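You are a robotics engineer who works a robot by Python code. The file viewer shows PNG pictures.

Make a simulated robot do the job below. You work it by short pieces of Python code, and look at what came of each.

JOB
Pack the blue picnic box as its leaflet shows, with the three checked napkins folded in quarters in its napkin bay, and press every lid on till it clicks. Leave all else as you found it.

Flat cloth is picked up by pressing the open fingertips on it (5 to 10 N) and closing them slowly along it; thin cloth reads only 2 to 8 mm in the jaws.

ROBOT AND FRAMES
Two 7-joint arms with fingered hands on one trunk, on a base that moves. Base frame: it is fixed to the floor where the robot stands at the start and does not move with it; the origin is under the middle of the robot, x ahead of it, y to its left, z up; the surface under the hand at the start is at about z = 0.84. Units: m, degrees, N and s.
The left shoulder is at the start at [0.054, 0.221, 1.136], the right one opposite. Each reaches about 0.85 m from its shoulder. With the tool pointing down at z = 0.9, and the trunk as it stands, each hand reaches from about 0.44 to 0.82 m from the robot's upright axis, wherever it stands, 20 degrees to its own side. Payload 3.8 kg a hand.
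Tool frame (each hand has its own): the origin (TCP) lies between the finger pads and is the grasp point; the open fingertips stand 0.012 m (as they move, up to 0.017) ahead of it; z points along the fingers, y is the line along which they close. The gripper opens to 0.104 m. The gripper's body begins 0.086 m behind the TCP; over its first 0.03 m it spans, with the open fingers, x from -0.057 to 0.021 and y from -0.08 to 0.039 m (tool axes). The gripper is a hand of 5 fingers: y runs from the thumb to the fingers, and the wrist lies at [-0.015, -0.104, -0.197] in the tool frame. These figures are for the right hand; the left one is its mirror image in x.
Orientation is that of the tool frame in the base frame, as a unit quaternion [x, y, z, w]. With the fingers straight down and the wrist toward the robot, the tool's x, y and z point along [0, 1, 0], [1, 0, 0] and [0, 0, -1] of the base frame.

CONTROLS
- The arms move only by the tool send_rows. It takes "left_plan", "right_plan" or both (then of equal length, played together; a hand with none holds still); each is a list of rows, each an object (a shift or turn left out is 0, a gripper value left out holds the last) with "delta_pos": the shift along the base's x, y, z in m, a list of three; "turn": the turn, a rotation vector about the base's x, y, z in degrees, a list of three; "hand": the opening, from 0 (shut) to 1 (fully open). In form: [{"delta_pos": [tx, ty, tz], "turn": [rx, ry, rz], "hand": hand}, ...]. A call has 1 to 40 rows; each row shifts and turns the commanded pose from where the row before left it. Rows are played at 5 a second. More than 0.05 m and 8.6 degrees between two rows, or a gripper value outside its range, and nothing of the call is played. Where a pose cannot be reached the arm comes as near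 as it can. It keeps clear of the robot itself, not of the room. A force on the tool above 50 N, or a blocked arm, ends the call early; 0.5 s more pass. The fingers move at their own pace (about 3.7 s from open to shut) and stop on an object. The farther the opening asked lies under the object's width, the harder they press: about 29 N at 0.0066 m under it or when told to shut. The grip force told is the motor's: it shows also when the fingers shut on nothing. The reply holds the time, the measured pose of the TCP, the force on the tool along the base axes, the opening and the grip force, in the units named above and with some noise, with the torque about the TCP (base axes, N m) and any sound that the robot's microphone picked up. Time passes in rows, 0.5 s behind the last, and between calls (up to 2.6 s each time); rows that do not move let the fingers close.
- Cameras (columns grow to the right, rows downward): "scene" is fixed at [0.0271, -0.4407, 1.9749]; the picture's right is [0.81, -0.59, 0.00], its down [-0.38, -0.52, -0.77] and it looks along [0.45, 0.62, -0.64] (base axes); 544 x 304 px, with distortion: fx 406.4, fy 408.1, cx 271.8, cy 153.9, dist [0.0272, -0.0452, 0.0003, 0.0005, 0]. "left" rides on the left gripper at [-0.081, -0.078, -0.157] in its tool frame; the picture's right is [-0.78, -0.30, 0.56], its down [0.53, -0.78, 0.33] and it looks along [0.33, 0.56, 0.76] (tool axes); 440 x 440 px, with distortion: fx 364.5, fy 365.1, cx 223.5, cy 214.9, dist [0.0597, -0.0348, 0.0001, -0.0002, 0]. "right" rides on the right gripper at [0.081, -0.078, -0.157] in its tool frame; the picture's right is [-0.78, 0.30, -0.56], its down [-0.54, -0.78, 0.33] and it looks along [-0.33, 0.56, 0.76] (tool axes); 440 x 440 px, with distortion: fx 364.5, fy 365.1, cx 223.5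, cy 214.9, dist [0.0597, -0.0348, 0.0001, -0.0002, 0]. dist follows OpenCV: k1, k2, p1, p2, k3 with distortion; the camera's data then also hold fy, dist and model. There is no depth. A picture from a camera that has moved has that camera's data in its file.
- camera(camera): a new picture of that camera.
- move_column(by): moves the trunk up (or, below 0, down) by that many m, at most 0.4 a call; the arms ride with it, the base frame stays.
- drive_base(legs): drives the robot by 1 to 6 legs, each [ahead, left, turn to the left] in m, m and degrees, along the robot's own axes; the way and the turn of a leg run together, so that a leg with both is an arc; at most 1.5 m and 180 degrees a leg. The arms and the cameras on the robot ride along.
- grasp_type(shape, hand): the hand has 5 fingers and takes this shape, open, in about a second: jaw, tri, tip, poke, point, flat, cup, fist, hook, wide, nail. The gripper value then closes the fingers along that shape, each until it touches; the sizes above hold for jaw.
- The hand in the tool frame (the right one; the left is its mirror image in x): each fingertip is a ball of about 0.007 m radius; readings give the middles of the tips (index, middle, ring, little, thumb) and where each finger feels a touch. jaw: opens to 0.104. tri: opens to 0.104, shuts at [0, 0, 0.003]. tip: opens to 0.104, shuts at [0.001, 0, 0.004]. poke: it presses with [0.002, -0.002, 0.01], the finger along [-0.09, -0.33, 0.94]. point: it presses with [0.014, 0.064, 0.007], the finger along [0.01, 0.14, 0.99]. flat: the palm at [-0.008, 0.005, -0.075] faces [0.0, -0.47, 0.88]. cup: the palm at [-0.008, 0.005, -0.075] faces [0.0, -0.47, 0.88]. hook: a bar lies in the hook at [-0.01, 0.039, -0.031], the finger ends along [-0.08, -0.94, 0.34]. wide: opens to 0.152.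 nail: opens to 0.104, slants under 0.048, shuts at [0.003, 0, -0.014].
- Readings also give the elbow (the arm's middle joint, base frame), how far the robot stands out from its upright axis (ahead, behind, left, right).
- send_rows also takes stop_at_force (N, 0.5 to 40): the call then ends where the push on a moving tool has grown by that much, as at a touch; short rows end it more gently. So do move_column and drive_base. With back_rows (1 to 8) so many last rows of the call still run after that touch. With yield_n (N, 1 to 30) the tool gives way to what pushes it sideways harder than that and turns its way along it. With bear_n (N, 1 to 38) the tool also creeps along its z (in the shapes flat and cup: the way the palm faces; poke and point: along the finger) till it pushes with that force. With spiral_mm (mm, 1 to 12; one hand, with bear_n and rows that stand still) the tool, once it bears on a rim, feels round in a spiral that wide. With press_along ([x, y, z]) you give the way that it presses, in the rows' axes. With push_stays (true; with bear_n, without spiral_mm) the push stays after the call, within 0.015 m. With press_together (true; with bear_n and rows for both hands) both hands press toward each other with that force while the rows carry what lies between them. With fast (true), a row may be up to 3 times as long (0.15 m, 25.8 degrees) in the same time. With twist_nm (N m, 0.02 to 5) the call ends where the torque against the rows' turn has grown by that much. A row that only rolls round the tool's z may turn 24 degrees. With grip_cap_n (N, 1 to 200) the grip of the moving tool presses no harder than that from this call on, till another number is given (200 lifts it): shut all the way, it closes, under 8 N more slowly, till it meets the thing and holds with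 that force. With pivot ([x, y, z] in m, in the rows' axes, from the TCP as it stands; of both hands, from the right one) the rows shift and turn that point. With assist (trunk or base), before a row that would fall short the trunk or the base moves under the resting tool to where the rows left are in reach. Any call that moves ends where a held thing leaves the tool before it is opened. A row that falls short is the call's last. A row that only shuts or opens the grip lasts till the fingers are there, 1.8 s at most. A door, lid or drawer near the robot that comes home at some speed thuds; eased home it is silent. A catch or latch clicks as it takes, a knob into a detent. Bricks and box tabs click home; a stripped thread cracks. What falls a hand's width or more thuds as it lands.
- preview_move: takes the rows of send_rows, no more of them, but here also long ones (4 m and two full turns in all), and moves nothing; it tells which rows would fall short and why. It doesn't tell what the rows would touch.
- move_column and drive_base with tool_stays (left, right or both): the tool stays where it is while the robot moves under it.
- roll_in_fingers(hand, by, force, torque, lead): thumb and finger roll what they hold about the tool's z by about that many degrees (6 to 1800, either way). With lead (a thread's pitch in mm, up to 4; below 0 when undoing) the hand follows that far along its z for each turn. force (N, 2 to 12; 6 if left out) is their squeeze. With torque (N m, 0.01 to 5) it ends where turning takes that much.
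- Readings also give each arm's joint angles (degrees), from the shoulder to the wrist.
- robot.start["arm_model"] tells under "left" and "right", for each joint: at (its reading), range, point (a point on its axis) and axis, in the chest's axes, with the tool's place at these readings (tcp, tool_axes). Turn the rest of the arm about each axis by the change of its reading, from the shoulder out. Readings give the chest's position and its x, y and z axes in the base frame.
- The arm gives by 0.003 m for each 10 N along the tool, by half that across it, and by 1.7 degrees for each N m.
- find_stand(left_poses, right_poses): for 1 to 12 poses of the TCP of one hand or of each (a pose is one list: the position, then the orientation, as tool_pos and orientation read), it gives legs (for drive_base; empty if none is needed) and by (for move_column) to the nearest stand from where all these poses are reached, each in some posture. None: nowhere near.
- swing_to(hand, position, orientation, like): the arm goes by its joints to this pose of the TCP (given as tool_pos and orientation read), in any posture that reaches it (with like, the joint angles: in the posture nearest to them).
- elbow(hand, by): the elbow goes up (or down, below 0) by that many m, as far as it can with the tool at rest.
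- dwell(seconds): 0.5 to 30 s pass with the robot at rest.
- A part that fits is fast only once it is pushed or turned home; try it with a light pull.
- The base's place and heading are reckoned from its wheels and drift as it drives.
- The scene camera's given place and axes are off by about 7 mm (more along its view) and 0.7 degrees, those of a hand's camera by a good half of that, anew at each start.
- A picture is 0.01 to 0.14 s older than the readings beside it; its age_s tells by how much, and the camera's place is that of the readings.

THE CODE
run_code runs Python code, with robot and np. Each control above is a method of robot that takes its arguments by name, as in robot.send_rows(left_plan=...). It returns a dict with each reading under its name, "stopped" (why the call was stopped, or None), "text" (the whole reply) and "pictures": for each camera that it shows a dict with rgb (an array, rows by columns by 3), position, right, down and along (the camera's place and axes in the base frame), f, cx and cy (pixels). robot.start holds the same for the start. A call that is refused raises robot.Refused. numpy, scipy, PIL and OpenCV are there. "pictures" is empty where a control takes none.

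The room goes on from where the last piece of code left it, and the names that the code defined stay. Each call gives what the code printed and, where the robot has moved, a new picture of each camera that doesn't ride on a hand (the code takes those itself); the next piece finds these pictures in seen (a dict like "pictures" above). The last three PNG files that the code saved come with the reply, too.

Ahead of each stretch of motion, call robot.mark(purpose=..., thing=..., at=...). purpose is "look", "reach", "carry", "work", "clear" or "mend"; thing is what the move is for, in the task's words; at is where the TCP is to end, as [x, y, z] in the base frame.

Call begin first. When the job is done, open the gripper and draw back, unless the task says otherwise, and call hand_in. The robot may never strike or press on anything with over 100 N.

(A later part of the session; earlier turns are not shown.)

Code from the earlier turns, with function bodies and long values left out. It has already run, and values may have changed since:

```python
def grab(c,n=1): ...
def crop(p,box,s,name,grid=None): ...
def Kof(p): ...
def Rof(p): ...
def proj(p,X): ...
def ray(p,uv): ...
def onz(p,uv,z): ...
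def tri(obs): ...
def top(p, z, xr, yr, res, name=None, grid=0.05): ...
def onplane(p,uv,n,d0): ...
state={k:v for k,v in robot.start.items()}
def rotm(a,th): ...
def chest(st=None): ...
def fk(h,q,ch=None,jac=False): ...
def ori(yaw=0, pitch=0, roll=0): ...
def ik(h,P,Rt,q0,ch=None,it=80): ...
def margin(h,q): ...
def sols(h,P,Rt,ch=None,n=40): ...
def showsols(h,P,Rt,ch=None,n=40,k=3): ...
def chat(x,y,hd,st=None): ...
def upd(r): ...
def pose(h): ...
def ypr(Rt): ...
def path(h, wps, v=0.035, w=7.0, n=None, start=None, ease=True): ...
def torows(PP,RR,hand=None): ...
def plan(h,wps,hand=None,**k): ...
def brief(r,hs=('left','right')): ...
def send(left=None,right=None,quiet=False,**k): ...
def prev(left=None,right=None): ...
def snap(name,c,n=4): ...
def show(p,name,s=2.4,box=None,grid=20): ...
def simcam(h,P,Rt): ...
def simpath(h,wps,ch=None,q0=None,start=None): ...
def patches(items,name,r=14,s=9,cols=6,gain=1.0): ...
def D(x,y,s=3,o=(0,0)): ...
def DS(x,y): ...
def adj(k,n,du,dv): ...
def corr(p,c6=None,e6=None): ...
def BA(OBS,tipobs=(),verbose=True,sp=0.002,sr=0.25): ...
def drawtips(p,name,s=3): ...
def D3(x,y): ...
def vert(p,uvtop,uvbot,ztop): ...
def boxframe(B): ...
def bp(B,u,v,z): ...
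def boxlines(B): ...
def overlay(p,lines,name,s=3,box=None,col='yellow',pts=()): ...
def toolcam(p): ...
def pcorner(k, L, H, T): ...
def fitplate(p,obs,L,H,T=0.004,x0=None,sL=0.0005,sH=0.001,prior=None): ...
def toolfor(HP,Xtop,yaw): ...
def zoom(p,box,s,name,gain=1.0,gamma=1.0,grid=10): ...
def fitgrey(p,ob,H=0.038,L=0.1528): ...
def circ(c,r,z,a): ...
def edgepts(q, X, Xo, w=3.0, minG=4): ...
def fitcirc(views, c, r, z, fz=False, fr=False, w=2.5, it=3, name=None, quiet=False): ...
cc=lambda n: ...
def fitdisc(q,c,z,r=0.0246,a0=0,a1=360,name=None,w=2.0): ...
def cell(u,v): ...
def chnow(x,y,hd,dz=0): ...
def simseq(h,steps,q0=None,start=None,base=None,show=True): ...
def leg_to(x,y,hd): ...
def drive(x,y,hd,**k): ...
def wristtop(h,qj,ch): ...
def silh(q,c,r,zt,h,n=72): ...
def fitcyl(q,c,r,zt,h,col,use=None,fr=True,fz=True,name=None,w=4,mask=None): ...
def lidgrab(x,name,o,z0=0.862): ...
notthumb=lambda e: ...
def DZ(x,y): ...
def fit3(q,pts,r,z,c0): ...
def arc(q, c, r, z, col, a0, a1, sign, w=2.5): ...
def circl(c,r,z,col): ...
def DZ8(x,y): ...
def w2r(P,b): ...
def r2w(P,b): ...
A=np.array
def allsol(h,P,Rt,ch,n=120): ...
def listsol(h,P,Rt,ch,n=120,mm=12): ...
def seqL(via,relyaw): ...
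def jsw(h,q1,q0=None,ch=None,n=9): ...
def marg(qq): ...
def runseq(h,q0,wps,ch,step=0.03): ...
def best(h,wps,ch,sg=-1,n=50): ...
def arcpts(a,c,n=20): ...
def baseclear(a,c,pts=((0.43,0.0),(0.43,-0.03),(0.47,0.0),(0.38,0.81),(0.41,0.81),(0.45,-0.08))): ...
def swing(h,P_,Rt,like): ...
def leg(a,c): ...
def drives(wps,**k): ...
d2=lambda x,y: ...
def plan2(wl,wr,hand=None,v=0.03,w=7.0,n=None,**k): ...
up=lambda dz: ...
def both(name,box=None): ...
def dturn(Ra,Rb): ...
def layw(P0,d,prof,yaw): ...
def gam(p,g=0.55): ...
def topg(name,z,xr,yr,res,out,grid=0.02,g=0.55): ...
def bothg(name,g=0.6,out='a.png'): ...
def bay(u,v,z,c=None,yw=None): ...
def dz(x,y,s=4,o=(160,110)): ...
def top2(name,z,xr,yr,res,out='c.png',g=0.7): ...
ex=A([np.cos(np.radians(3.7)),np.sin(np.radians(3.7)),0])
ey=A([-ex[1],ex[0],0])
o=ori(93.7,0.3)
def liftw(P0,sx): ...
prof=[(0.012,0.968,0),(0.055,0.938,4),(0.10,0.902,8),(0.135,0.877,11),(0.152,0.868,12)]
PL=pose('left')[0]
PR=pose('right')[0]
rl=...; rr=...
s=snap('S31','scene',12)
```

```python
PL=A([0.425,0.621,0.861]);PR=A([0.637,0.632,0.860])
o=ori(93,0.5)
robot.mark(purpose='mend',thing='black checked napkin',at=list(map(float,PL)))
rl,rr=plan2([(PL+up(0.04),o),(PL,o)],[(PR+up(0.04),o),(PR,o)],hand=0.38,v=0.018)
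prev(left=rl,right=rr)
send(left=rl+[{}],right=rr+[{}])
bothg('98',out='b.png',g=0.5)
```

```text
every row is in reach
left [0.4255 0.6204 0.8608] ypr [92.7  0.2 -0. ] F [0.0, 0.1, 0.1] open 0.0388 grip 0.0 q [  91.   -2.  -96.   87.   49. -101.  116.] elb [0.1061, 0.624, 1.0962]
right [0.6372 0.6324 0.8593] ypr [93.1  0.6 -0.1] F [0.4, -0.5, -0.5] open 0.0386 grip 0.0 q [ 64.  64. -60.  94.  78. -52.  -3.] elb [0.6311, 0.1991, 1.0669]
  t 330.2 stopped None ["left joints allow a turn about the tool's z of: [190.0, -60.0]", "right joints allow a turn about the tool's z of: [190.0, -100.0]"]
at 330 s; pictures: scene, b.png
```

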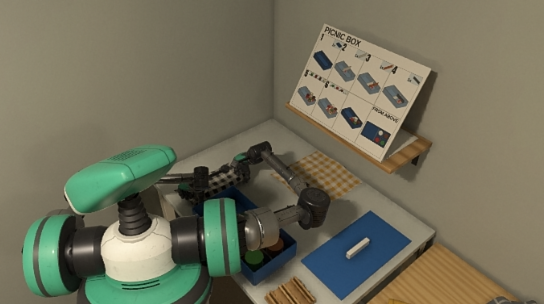

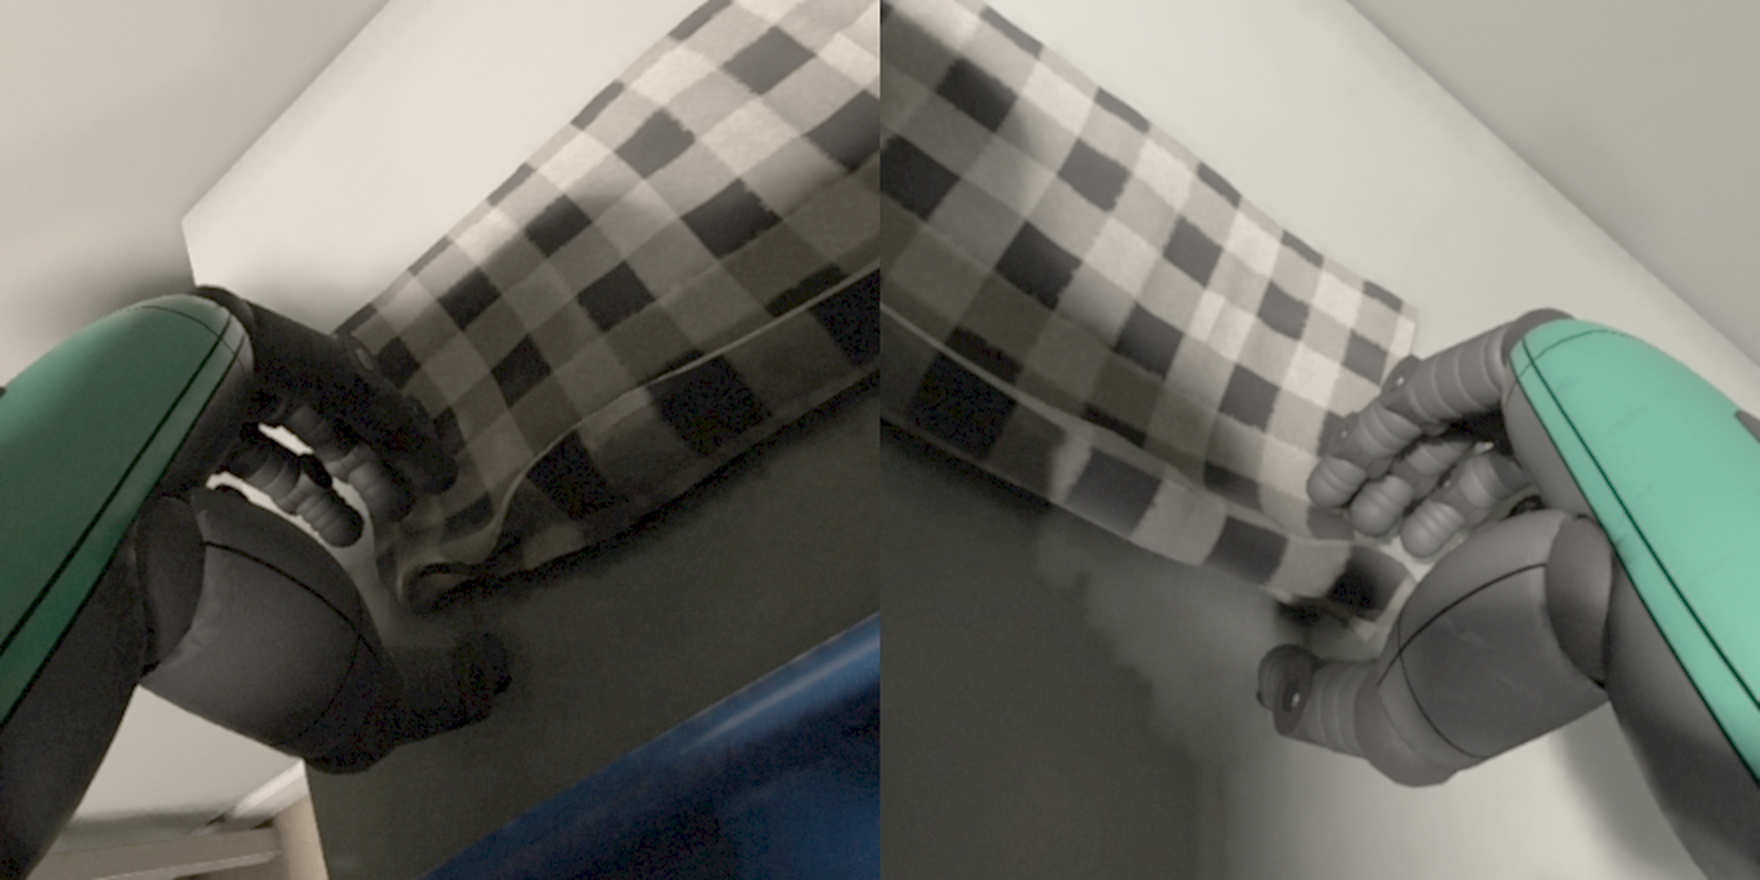

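```python
for a_,b_ in [((680,548),(531,472)),((770,470),(577,433)),((910,395),(650,392)),((395,805),(405,598)),((440,735),(422,570)),((765,632),(585,520)),((1030,512),(725,455))]:
    print(tri([(cc('L97'),dz(*a_,5,(220,200))),(cc('L98'),d2(*b_))]))
print()
for a_,b_ in [((630,740),(1352,545)),((755,790),(1403,570)),((345,700),(1235,515)),((483,735),(1288,540)),((440,838),(1268,585)),((565,875),(1325,600))]:
    print(tri([(cc('R97'),dz(*a_,5,(0,190))),(cc('R98'),d2(b_[0]-880,b_[1]))]))
```

```text
(array([0.4629, 0.623 , 0.8701]), [0.0001, 0.0001])
(array([0.4769, 0.626 , 0.87  ]), [0.0001, 0.0001])
(array([0.4953, 0.6265, 0.8683]), [0.0002, 0.0002])
(array([0.4096, 0.6165, 0.8546]), [0.0008, 0.0008])
(array([0.4208, 0.6196, 0.8599]), [0.0001, 0.0001])
(array([0.4628, 0.6164, 0.8453]), [0.0004, 0.0004])
(array([0.4991, 0.6162, 0.8408]), [0.0014, 0.0014])

(array([0.6355, 0.6357, 0.8721]), [0.0002, 0.0002])
(array([0.6536, 0.6388, 0.8709]), [0.0008, 0.0008])
(array([0.6026, 0.6231, 0.8748]), [0.0002, 0.0002])
(array([0.6198, 0.6286, 0.8688]), [0.0001, 0.0001])
(array([0.6222, 0.6178, 0.8636]), [0.0004, 0.0004])
(array([0.6365, 0.6202, 0.8681]), [0.0011, 0.0011])
at 330 s; pictures: none, as the robot has not moved
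```

```python
send(left=[{'delta_pos':[0.003,0,-0.0035]},{'hand':0.0},{}],right=[{'delta_pos':[0,-0.002,0]},{'hand':0.0},{}],grip_cap_n=25)
print(state['left_fingertips'],state['right_fingertips'])
bothg('99',g=0.5)
top2('99',0.851,(0.36,0.70),(0.56,0.80),0.0004,g=0.5)
```

```text
left [0.4276 0.6202 0.8576] ypr [92.7  0.2 -0.1] F [0.6, -0.2, 1.5] open 0.0 grip 25.3 q [  90.   -2.  -96.   86.   49. -101.  116.] elb [0.109, 0.6221, 1.0941]
right [0.6371 0.6301 0.8604] ypr [93.1  0.6 -0.1] F [-0.2, -0.5, 0.3] open 0.0 grip 25.3 q [ 64.  65. -60.  94.  78. -52.  -3.] elb [0.6311, 0.197, 1.068]
  t 332.9 stopped None ['left_mean force: [0.7, -0.14, 1.56]', 'right_mean force: [-0.39, -0.38, 0.25]', "left joints allow a turn about the tool's z of: [190.0, -50.0]", "right joints allow a turn about the tool's z of: [190.0, -100.0]"]
[[-0.0064, 0.005, 0.006], [0.0071, 0.0044, 0.0054], [0.0283, -0.0001, 0.0005], [0.0426, 0.0026, -0.0123], [-0.0021, -0.0064, 0.0043]] [[0.0075, 0.0032, 0.0036], [-0.0073, 0.0044, 0.0046], [-0.0268, -0.0004, 0.0019], [-0.0423, 0.002, -0.0115], [-0.0009, -0.008, 0.0027]]
at 333 s; pictures: scene, a.png, c.png
```

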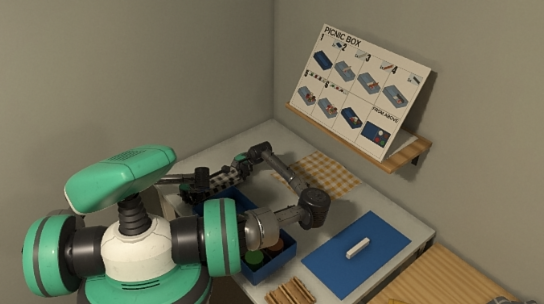

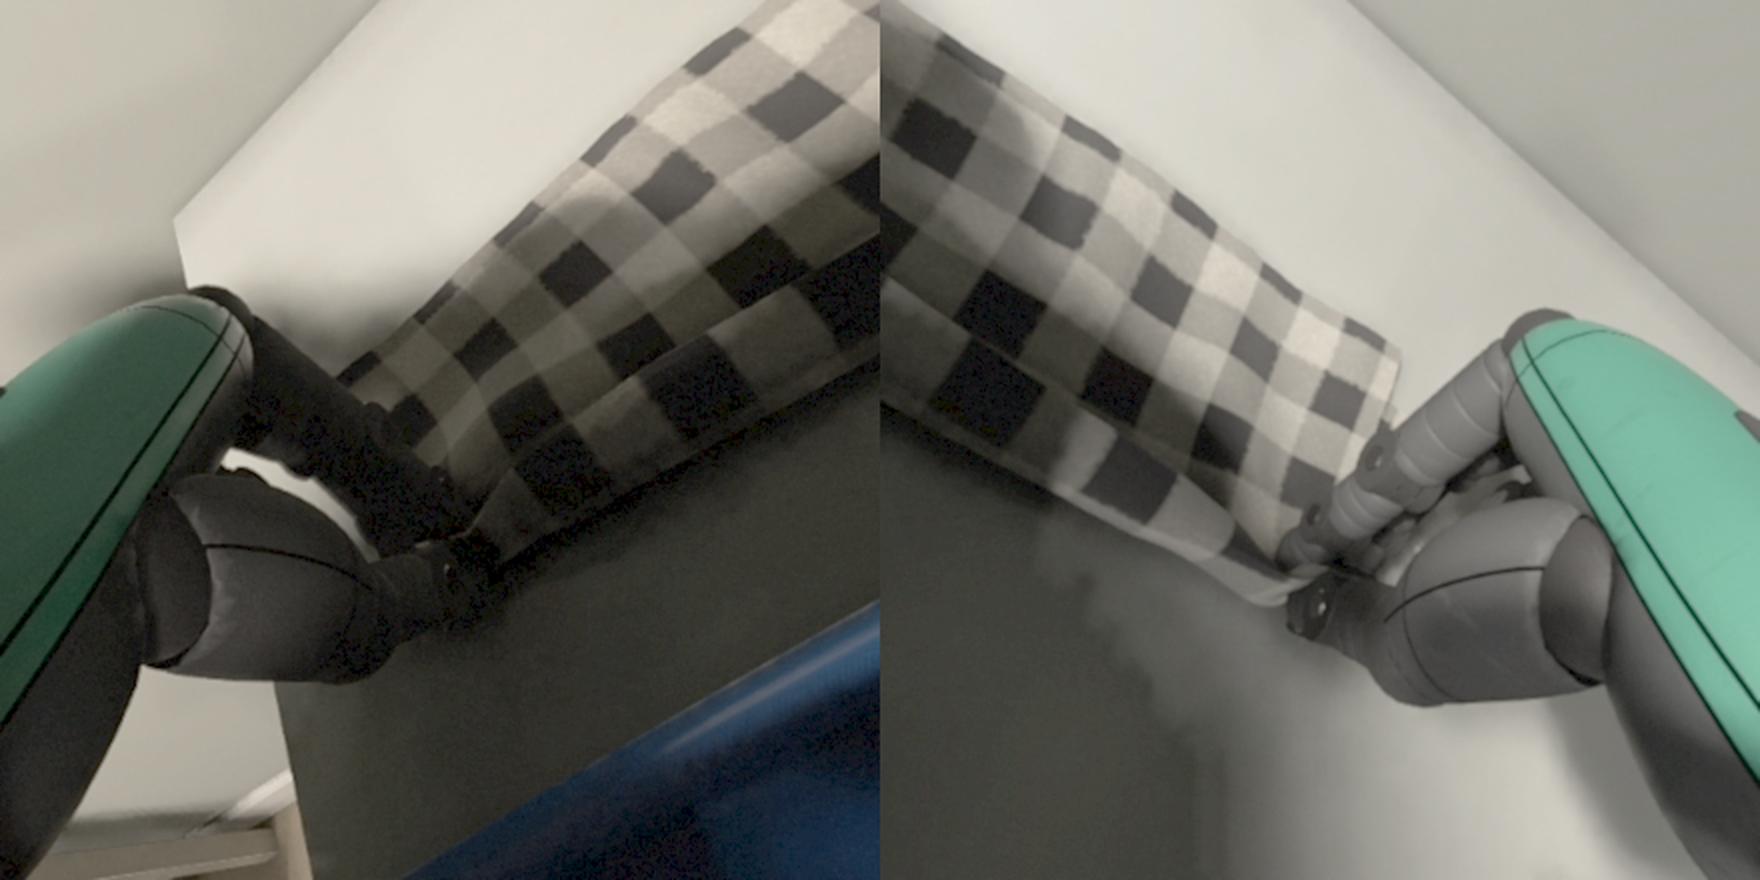

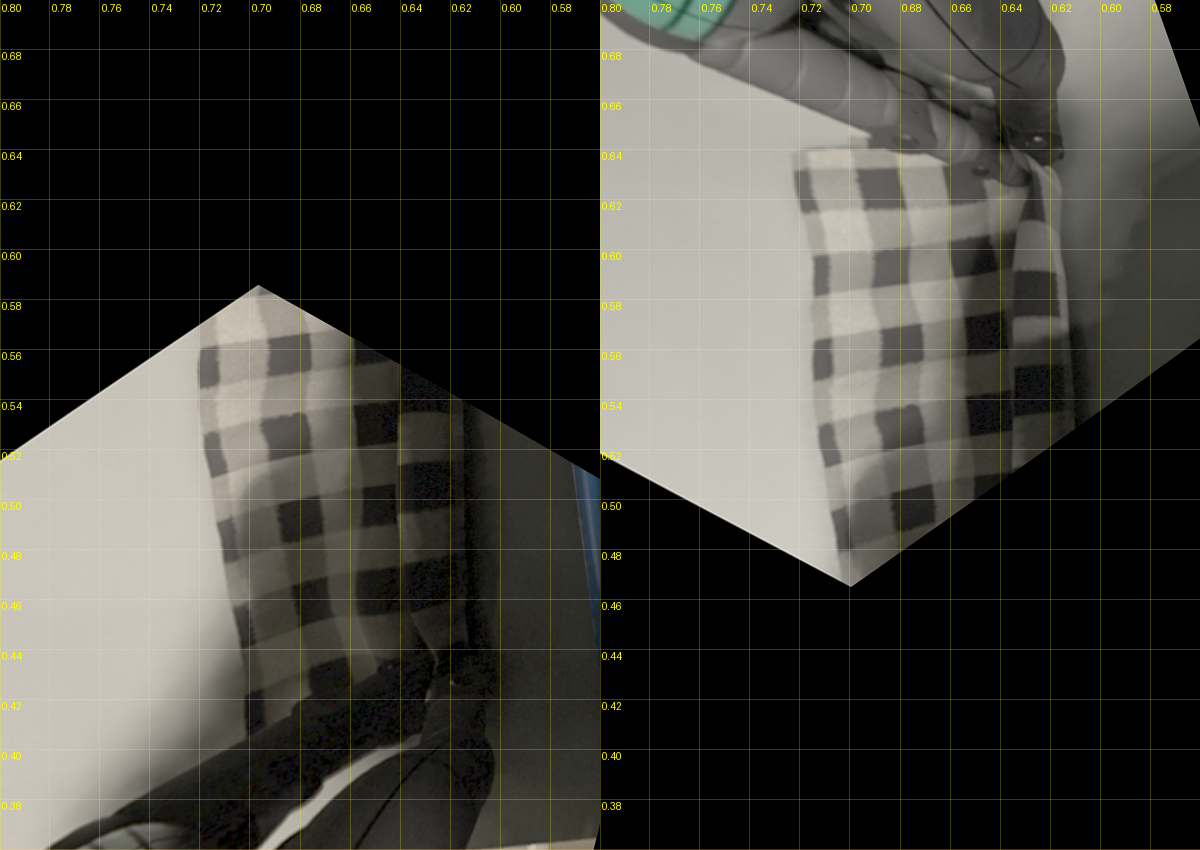

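```python
PL=pose('left')[0];PR=pose('right')[0]
o=ori(93,0.3)
rl,rr=plan2([(PL+up(0.07)+0.012*ey,o),(A([PL[0],PL[1],0.988])+0.005*ey,o)],[(PR+up(0.068)+0.012*ey,o),(A([PR[0],PR[1],0.988])+0.005*ey,o)],v=0.017)
prev(left=rl,right=rr)
send(left=rl+[{}],right=rr+[{}])
bothg('100',g=0.55)
s=snap('S32','scene',12)
zoom(s,(165,130,265,215),11,'b.png',gain=1.6,grid=20)
```

```text
every row is in reach
left [0.4276 0.6256 0.9878] ypr [93.1  0.3  0.2] F [0.6, 0.0, -0.3] open 0.0 grip 25.0 q [ 110.   -2.  -93.   86.   67. -104.  113.] elb [0.1061, 0.6212, 1.1941]
right [0.637  0.6357 0.9874] ypr [93.   0.6 -0.1] F [-0.3, -0.3, -0.7] open 0.0 grip 25.2 q [ 76.  63. -54.  95.  82. -68.  -2.] elb [0.6361, 0.213, 1.0972]
  t 335.7 stopped None ["left joints allow a turn about the tool's z of: [190.0, -50.0]", "right joints allow a turn about the tool's z of: [170.0, -90.0]"]
at 336 s; pictures: scene, a.png, b.png
```

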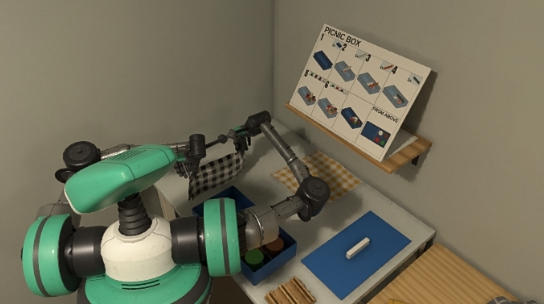

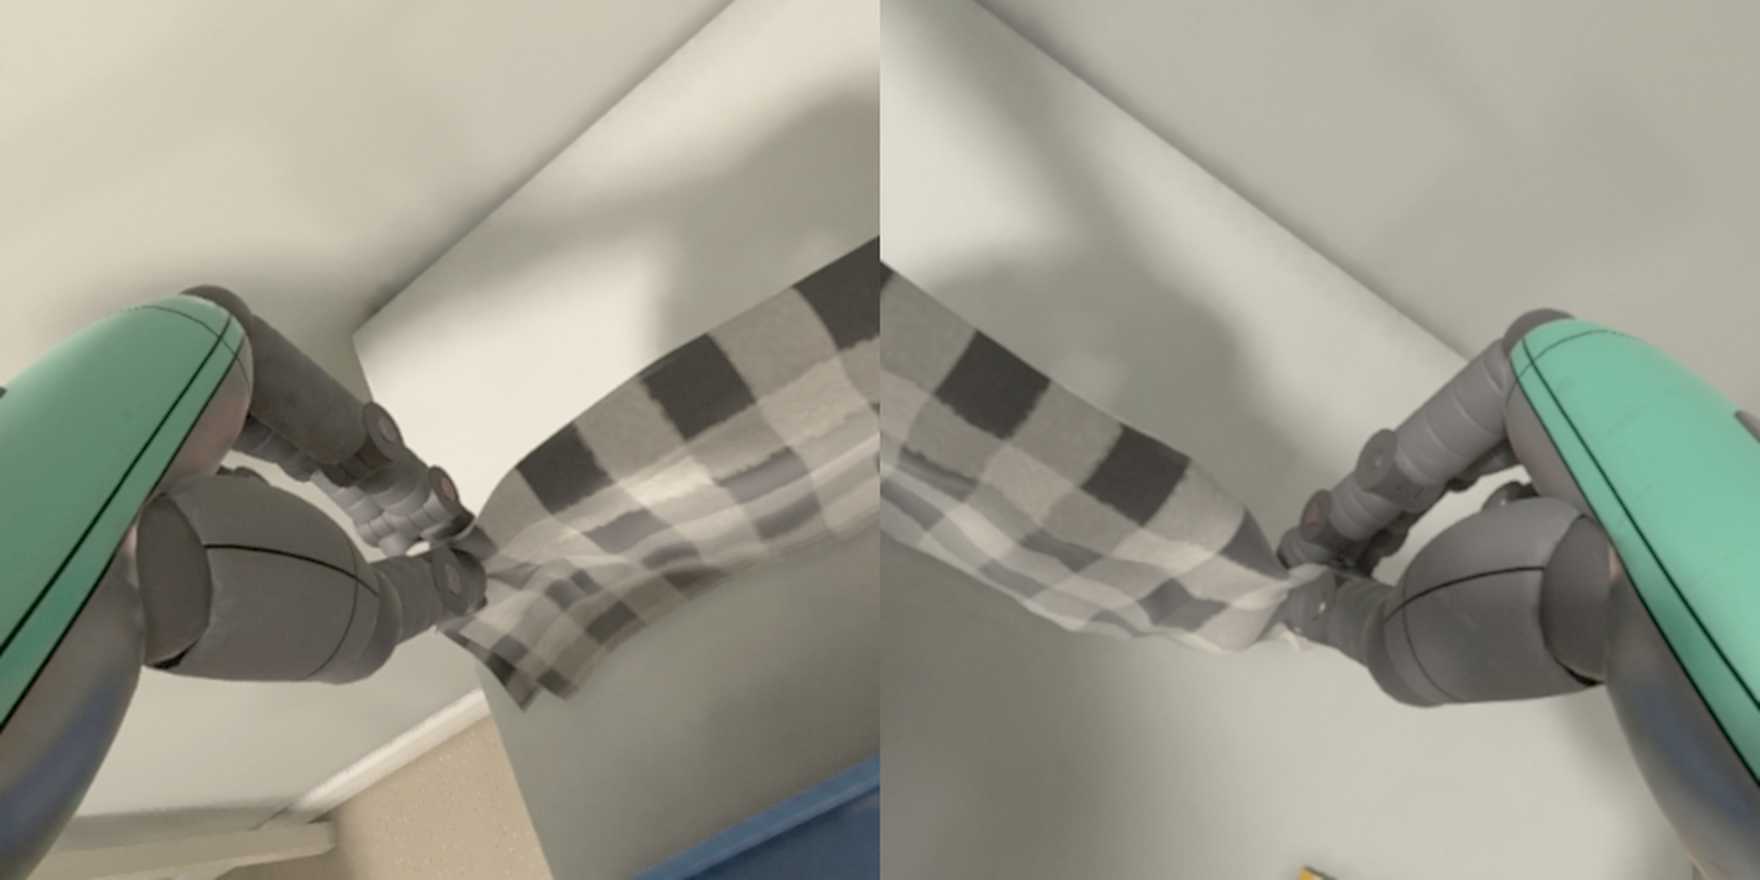

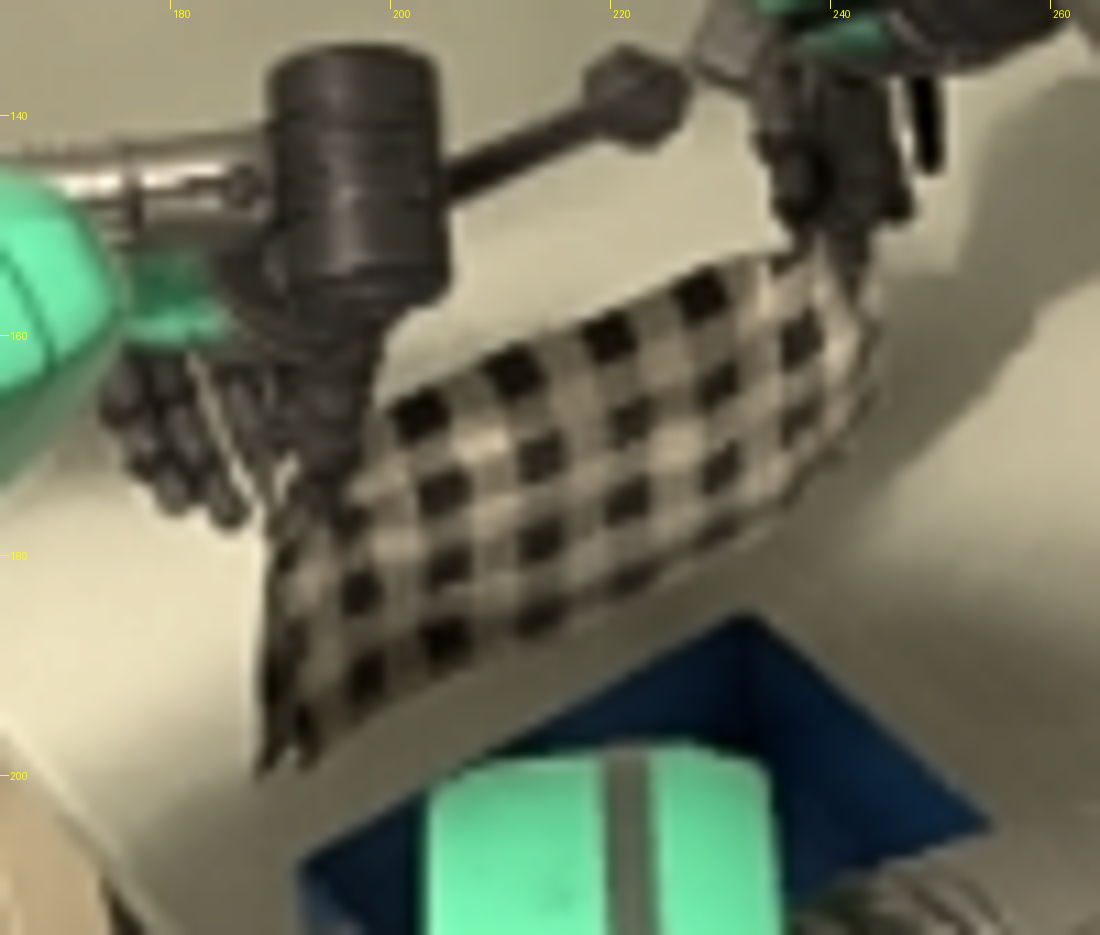

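```python
PL=pose('left')[0];PR=pose('right')[0]
ex=A([np.cos(np.radians(3)),np.sin(np.radians(3)),0]); ey=A([-ex[1],ex[0],0])
prof=[(0.015,0.972,0),(0.06,0.945,-4),(0.11,0.91,-9),(0.145,0.888,-13)]
def layw2(P0,sx): return [(A([P0[0],P0[1],z])+ey*s_-ex*(0.02*s_/0.145)+sx*0.0007*ex,ori(93,pt)) for s_,z,pt in prof]
rl,rr=plan2(layw2(PL,-1),layw2(PR,1),v=0.015)
prev(left=rl,right=rr)
robot.mark(purpose='mend',thing='black checked napkin',at=[0.40,0.77,0.888])
send(left=rl,right=rr)
bothg('101',g=0.55)
s=snap('S33','scene',12)
zoom(s,(155,120,255,205),11,'b.png',gain=1.6,grid=20)
```

```text
every row is in reach
left [0.3995 0.7693 0.8869] ypr [ 92.9 -13.2  -0.1] F [0.5, -0.3, 0.0] open 0.0 grip 24.9 q [ 98.   8. -95.  67.  68. -84.  90.] elb [0.0649, 0.65, 1.133]
right [0.6096 0.7795 0.8881] ypr [ 92.7 -13.1   0.1] F [0.6, -0.5, -1.2] open 0.0 grip 25.1 q [ 87.  21. -65.  39.  73. -71. -14.] elb [0.5381, 0.406, 1.0931]
  t 339.4 stopped None ["left joints allow a turn about the tool's z of: [120.0, -40.0]", "right joints allow a turn about the tool's z of: [80.0, -10.0]"]
at 339 s; pictures: scene, a.png, b.png
```

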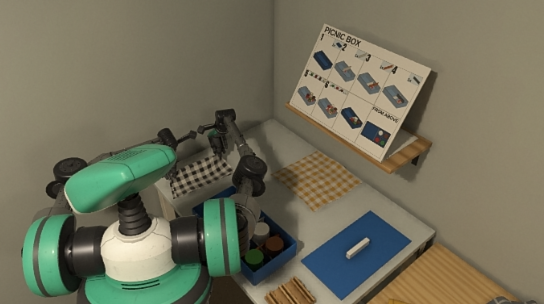

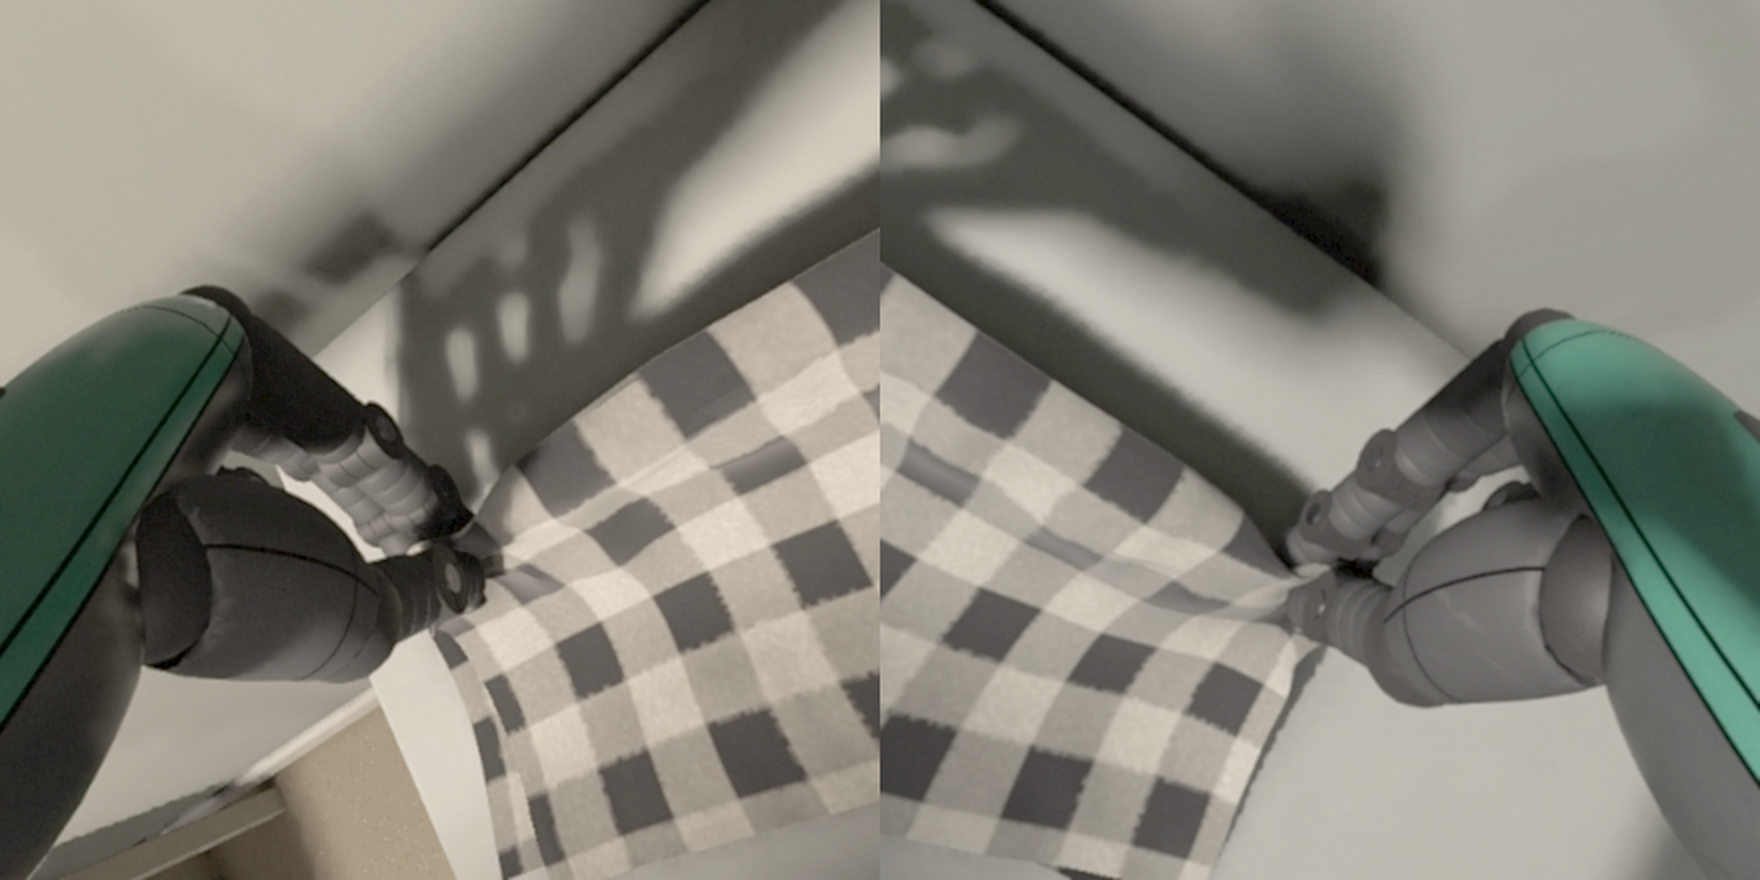

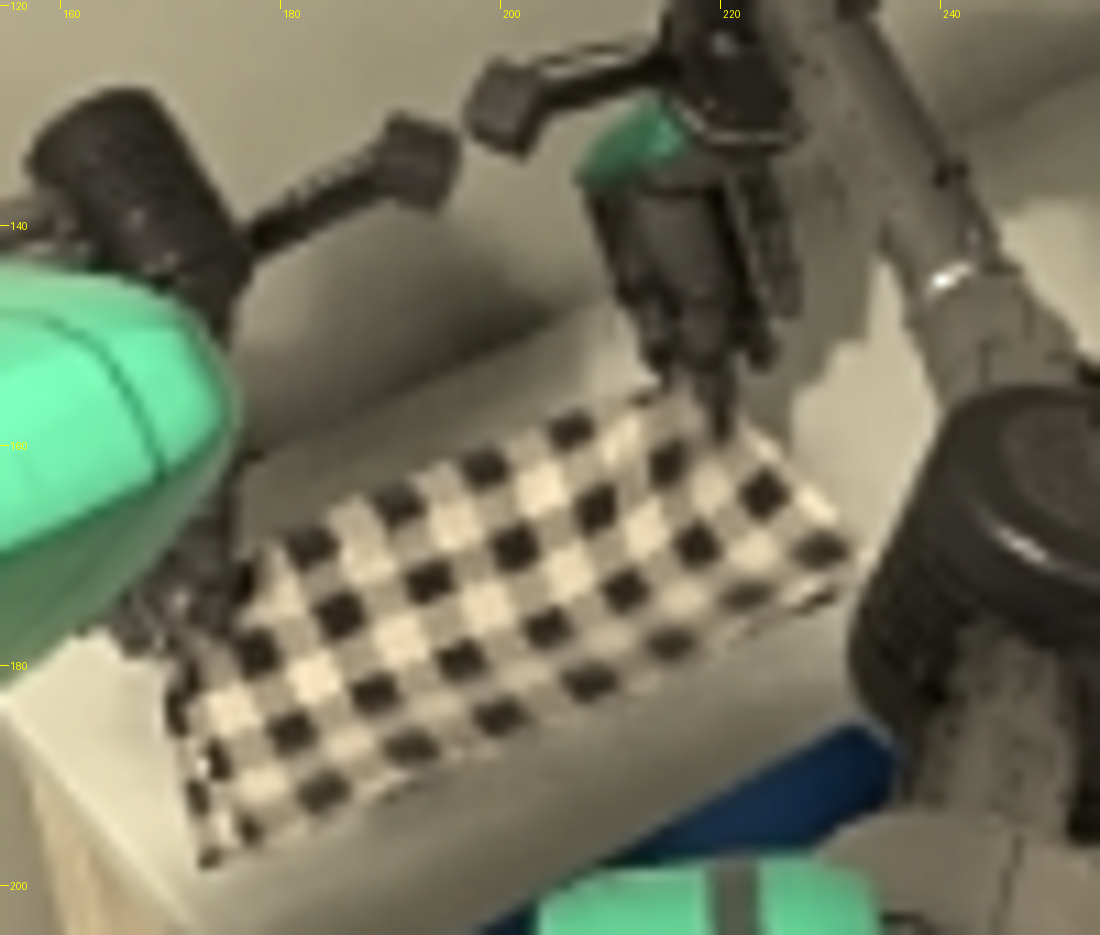

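```python
PL=pose('left')[0];PR=pose('right')[0]
robot.mark(purpose='clear',thing='black checked napkin',at=[0.40,0.73,0.97])
send(left=[{'hand':0.42},{}],right=[{'hand':0.42},{}])
rl,rr=plan2([(PL+up(0.04),ori(93,-9)),(PL+up(0.085)-0.035*ey,ori(88,0))],[(PR+up(0.04),ori(93,-9)),(PR+up(0.085)-0.035*ey+0.012*ex,ori(93,0))],v=0.018)
send(left=rl,right=rr)
bothg('102')
top2('102',0.851,(0.34,0.68),(0.62,0.86),0.0004)
```

```text
left [0.3996 0.7695 0.8876] ypr [ 93.  -13.1  -0. ] F [-0.1, -0.4, 0.0] open 0.0439 grip 0.1 q [ 98.   8. -95.  67.  68. -84.  90.] elb [0.0649, 0.65, 1.133]
right [0.6099 0.7794 0.8881] ypr [ 92.6 -13.   -0. ] F [1.0, -0.5, -1.0] open 0.0442 grip 0.0 q [ 87.  21. -65.  39.  73. -71. -14.] elb [0.5388, 0.406, 1.093]
  t 340.7 stopped None ['left_mean force: [0.14, -0.37, -0.02]', 'right_mean force: [0.86, -0.44, -1.05]', "left joints allow a turn about the tool's z of: [120.0, -40.0]", "right joints allow a turn about the tool's z of: [80.0, -10.0]"]
left [0.4009 0.7339 0.9721] ypr [88.1  0.2  0.1] F [-0.1, 0.1, 0.3] open 0.0439 grip 0.0 q [108.  10. -96.  84.  62. -92.  97.] elb [0.0539, 0.6509, 1.1819]
right [0.6239 0.7448 0.9732] ypr [93.1 -0.3  0. ] F [0.4, -0.2, -0.7] open 0.0444 grip 0.1 q [ 84.  41. -60.  70.  76. -69.  -6.] elb [0.603, 0.325, 1.0949]
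  t 342.8 stopped None ["left joints allow a turn about the tool's z of: [150.0, -60.0]", "right joints allow a turn about the tool's z of: [120.0, -40.0]"]
at 343 s; pictures: scene, a.png, c.png
```

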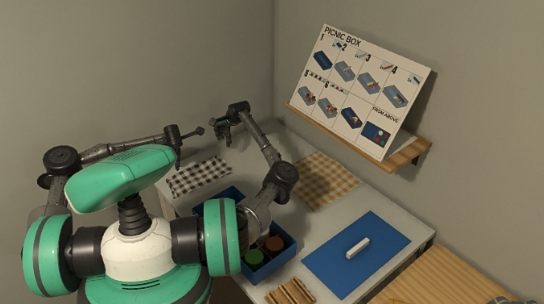

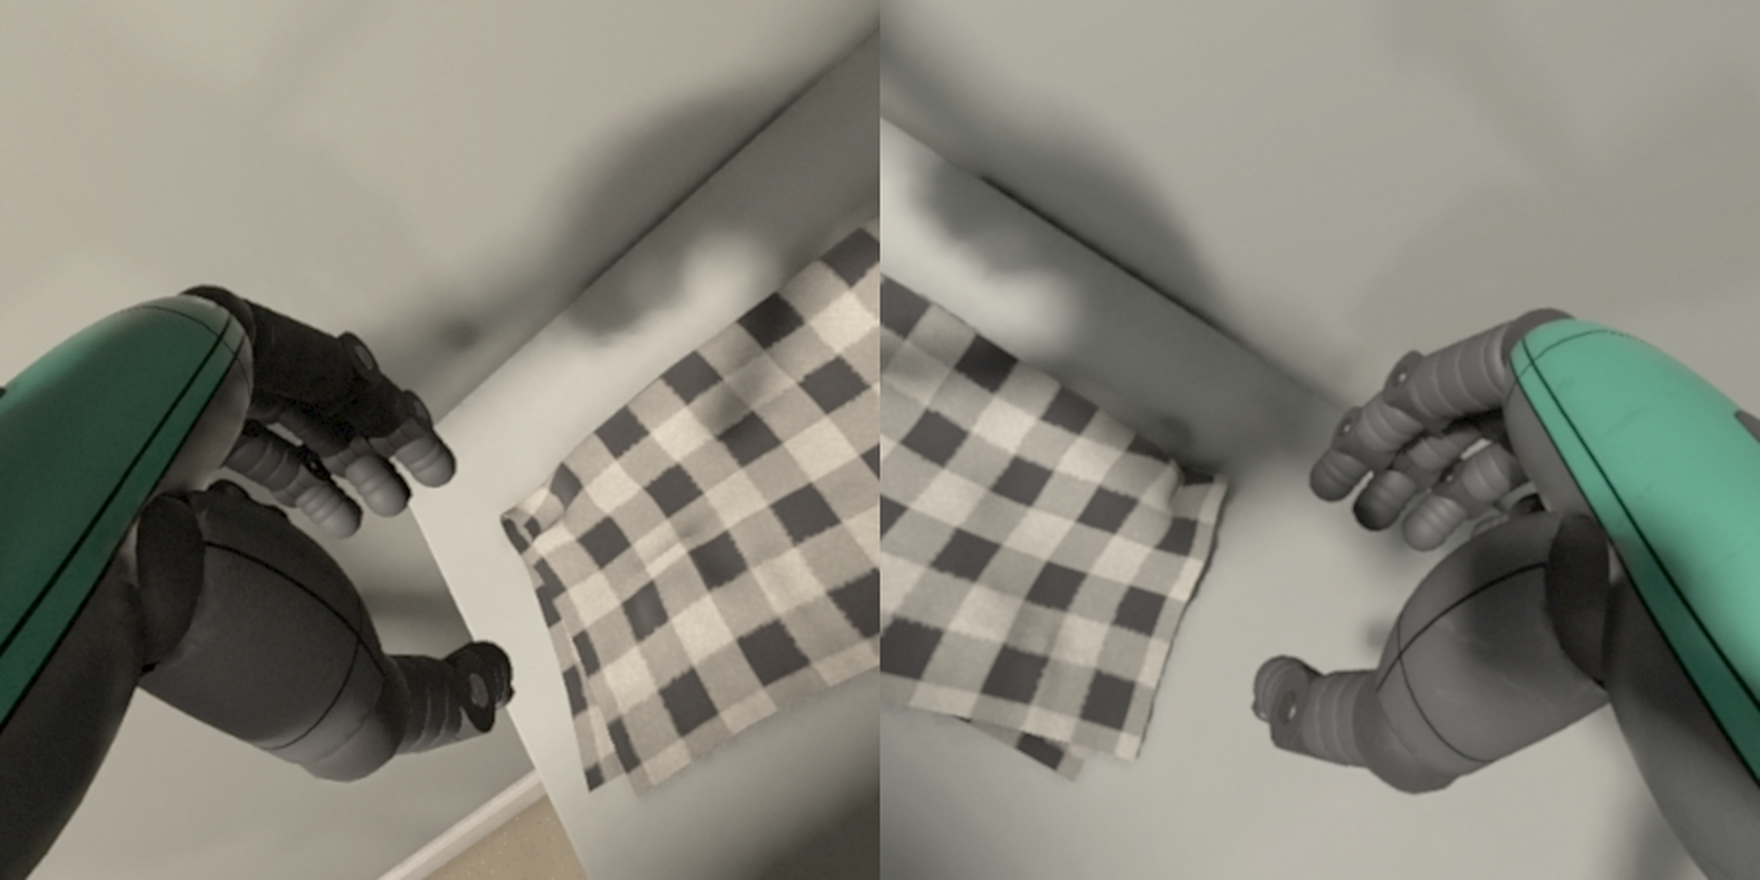

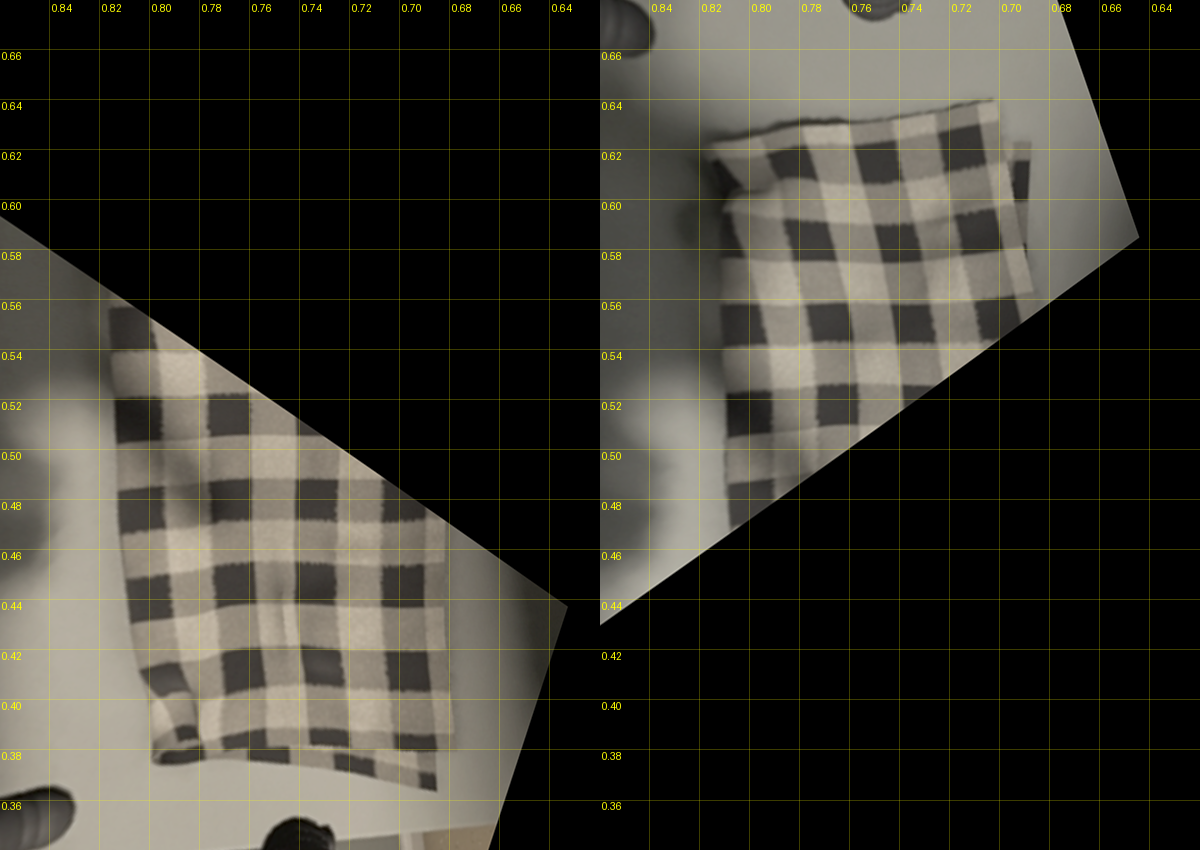

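```python
P2=A([0.504,0.748,0.858])
robot.mark(purpose='reach',thing='black checked napkin',at=[0.504,0.748,0.857])
wl=[(A([0.46,0.745,0.945]),ori(40)),(P2+up(0.045),ori(7)),(P2+up(0.010),ori(3,0.2))]
wr=[(A([0.715,0.69,0.97]),ori(90))]
rl,rr=plan2(wl,wr,hand=0.56)
prev(left=rl,right=rr)
m,e,els,qs=runseq('left',state['left_joint angles'],wl+[(P2+up(0.14),ori(3))],None); print(m,e,np.round(qs),els[:,1].max())
```

```text
every row is in reach
23.299999999999997 0.00013034935563042998 [[102.  13. -94.  77.  68. -60.  47.]
 [ 93.   2. -87.  52.  90. -52. -10.]
 [ 89.   1. -86.  47.  92. -51. -19.]
 [101.   1. -81.  48.  95. -62. -16.]] 0.657957674836825
at 343 s; pictures: scene
```

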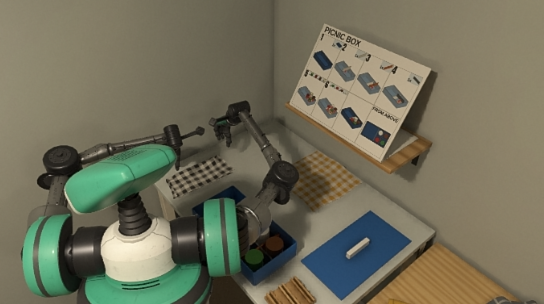

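```python
send(left=rl,right=rr)
robot.mark(purpose='work',thing='black checked napkin',at=[0.504,0.748,0.857])
send(left=[{'delta_pos':[0,0,-0.005]}]+[{}]*5,bear_n=9)
print(state['left_ft_torque'])
bothg('103')
```

```text
left [0.5045 0.7484 0.8678] ypr [ 3.  -0.2  0. ] F [-0.1, -0.2, 0.2] open 0.0575 grip 0.0 q [ 88.   0. -83.  47.  89. -52. -20.] elb [0.0978, 0.627, 1.0881]
right [0.7148 0.6893 0.9705] ypr [90.3  0.1 -0.1] F [0.2, -0.4, -0.6] open 0.058 grip 0.1 q [ 81.  49. -55.  66.  80. -69. -16.] elb [0.6199, 0.2831, 1.0942]
  t 346.3 stopped None ["left joints allow a turn about the tool's z of: [10.0, -90.0]", "right joints allow a turn about the tool's z of: [130.0, -40.0]"]
left [0.5045 0.7482 0.8556] ypr [3.1 0.5 0.1] F [-1.1, -0.6, 9.7] open 0.0575 grip 0.1 q [ 86.   0. -83.  46.  89. -50. -20.] elb [0.0979, 0.625, 1.0809]
  t 348.0 stopped None ['left_mean force: [-0.77, -0.15, 6.74]', 'right_mean force: [0.26, -0.33, -0.61]', "left joints allow a turn about the tool's z of: [10.0, -90.0]"]
[0.1, -0.18, 0.03]
at 348 s; pictures: scene, a.png
```

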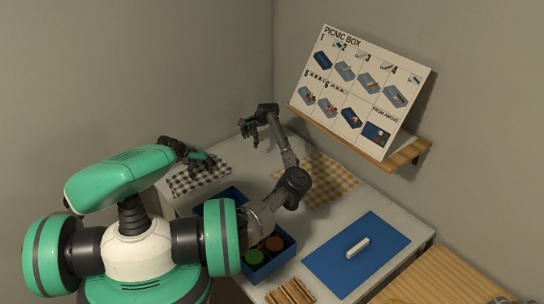

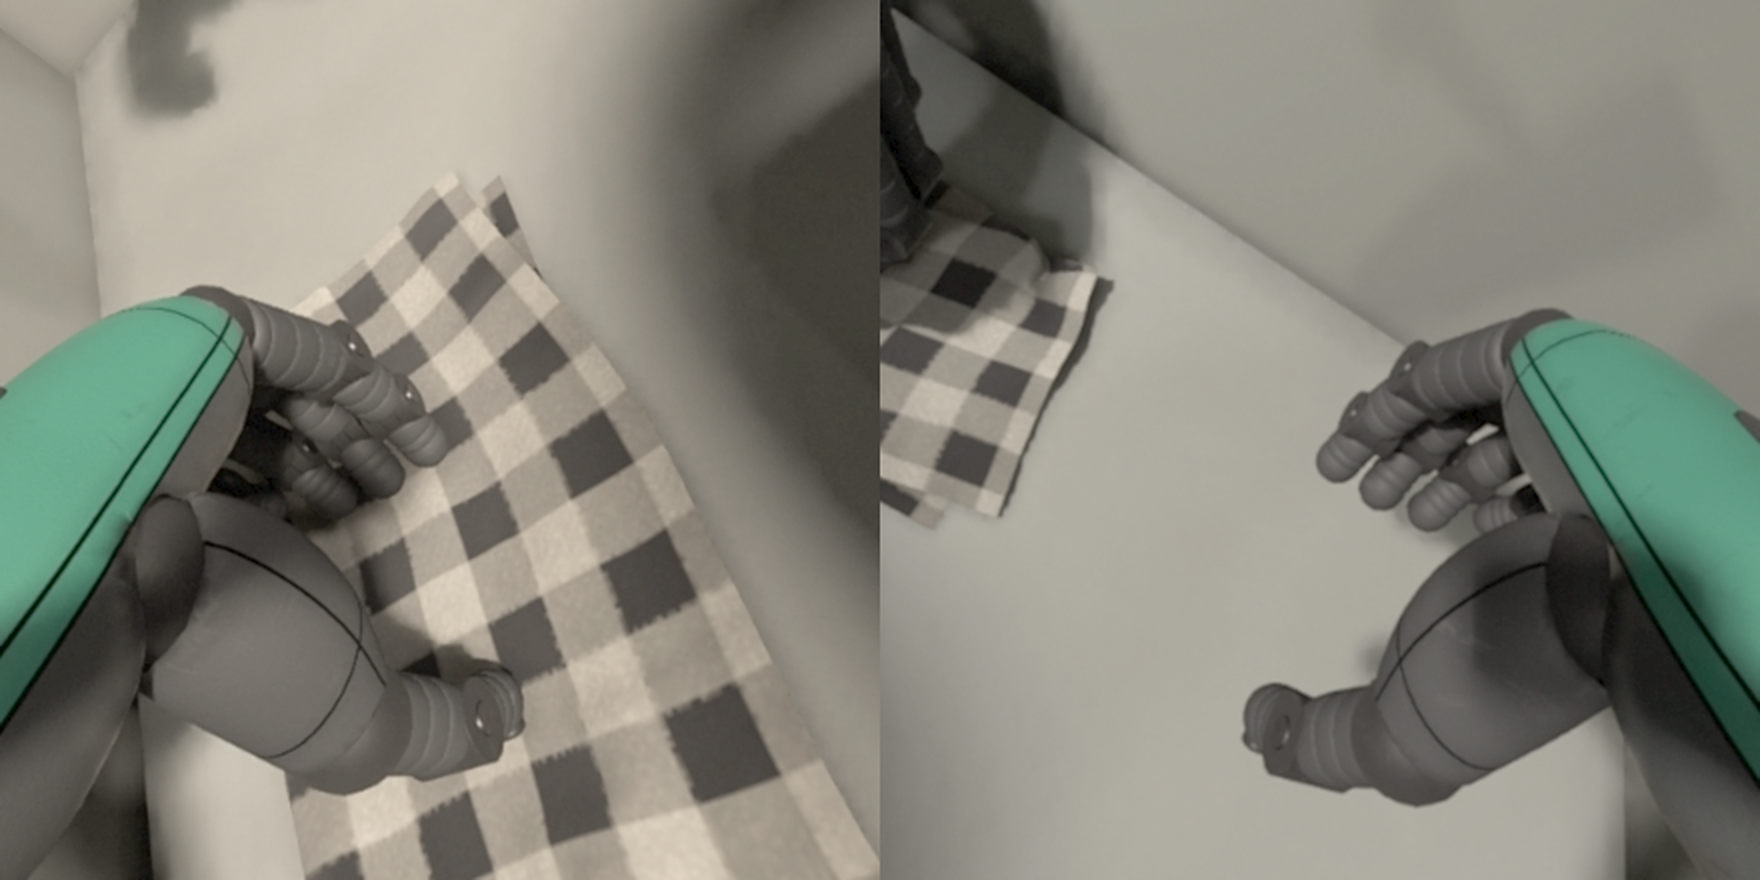

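```python
send(left=[{'hand':0.0,'turn':dturn(ori(3,0.2),ori(3,0.45))},{}],bear_n=9,grip_cap_n=25)
print(state['left_ft_torque'],state['left_fingertips'])
bothg('104',out='b.png')
PL=pose('left')[0]
robot.mark(purpose='carry',thing='black checked napkin',at=[float(x) for x in bay(-0.035,0,0.9)])
send(left=plan('left',[(PL+up(0.06),ori(3))],v=0.014))
bothg('105')
```

```text
left [0.5053 0.7477 0.8561] ypr [ 3.1  0.8 -0.3] F [0.4, -0.1, 7.5] open 0.0435 grip 0.1 q [ 86.   0. -83.  46.  89. -50. -20.] elb [0.097, 0.6259, 1.0799]
  t 348.9 stopped None ["left joints allow a turn about the tool's z of: [10.0, -90.0]"]
[0.02, -0.2, 0.05] [[-0.0059, 0.029, 0.0037], [0.0112, 0.0269, 0.0042], [0.0262, 0.0261, 0.0009], [0.043, 0.0263, -0.012], [0.0, -0.0307, 0.003]]
left [0.5039 0.7478 0.911 ] ypr [ 3.1 -0.6  0.2] F [0.1, -0.1, -0.3] open 0.0 grip 24.9 q [ 91.   1. -81.  49.  88. -57. -17.] elb [0.096, 0.6312, 1.106]
  t 351.6 stopped None ["left joints allow a turn about the tool's z of: [20.0, -90.0]"]
at 352 s; pictures: scene, b.png, a.png
```

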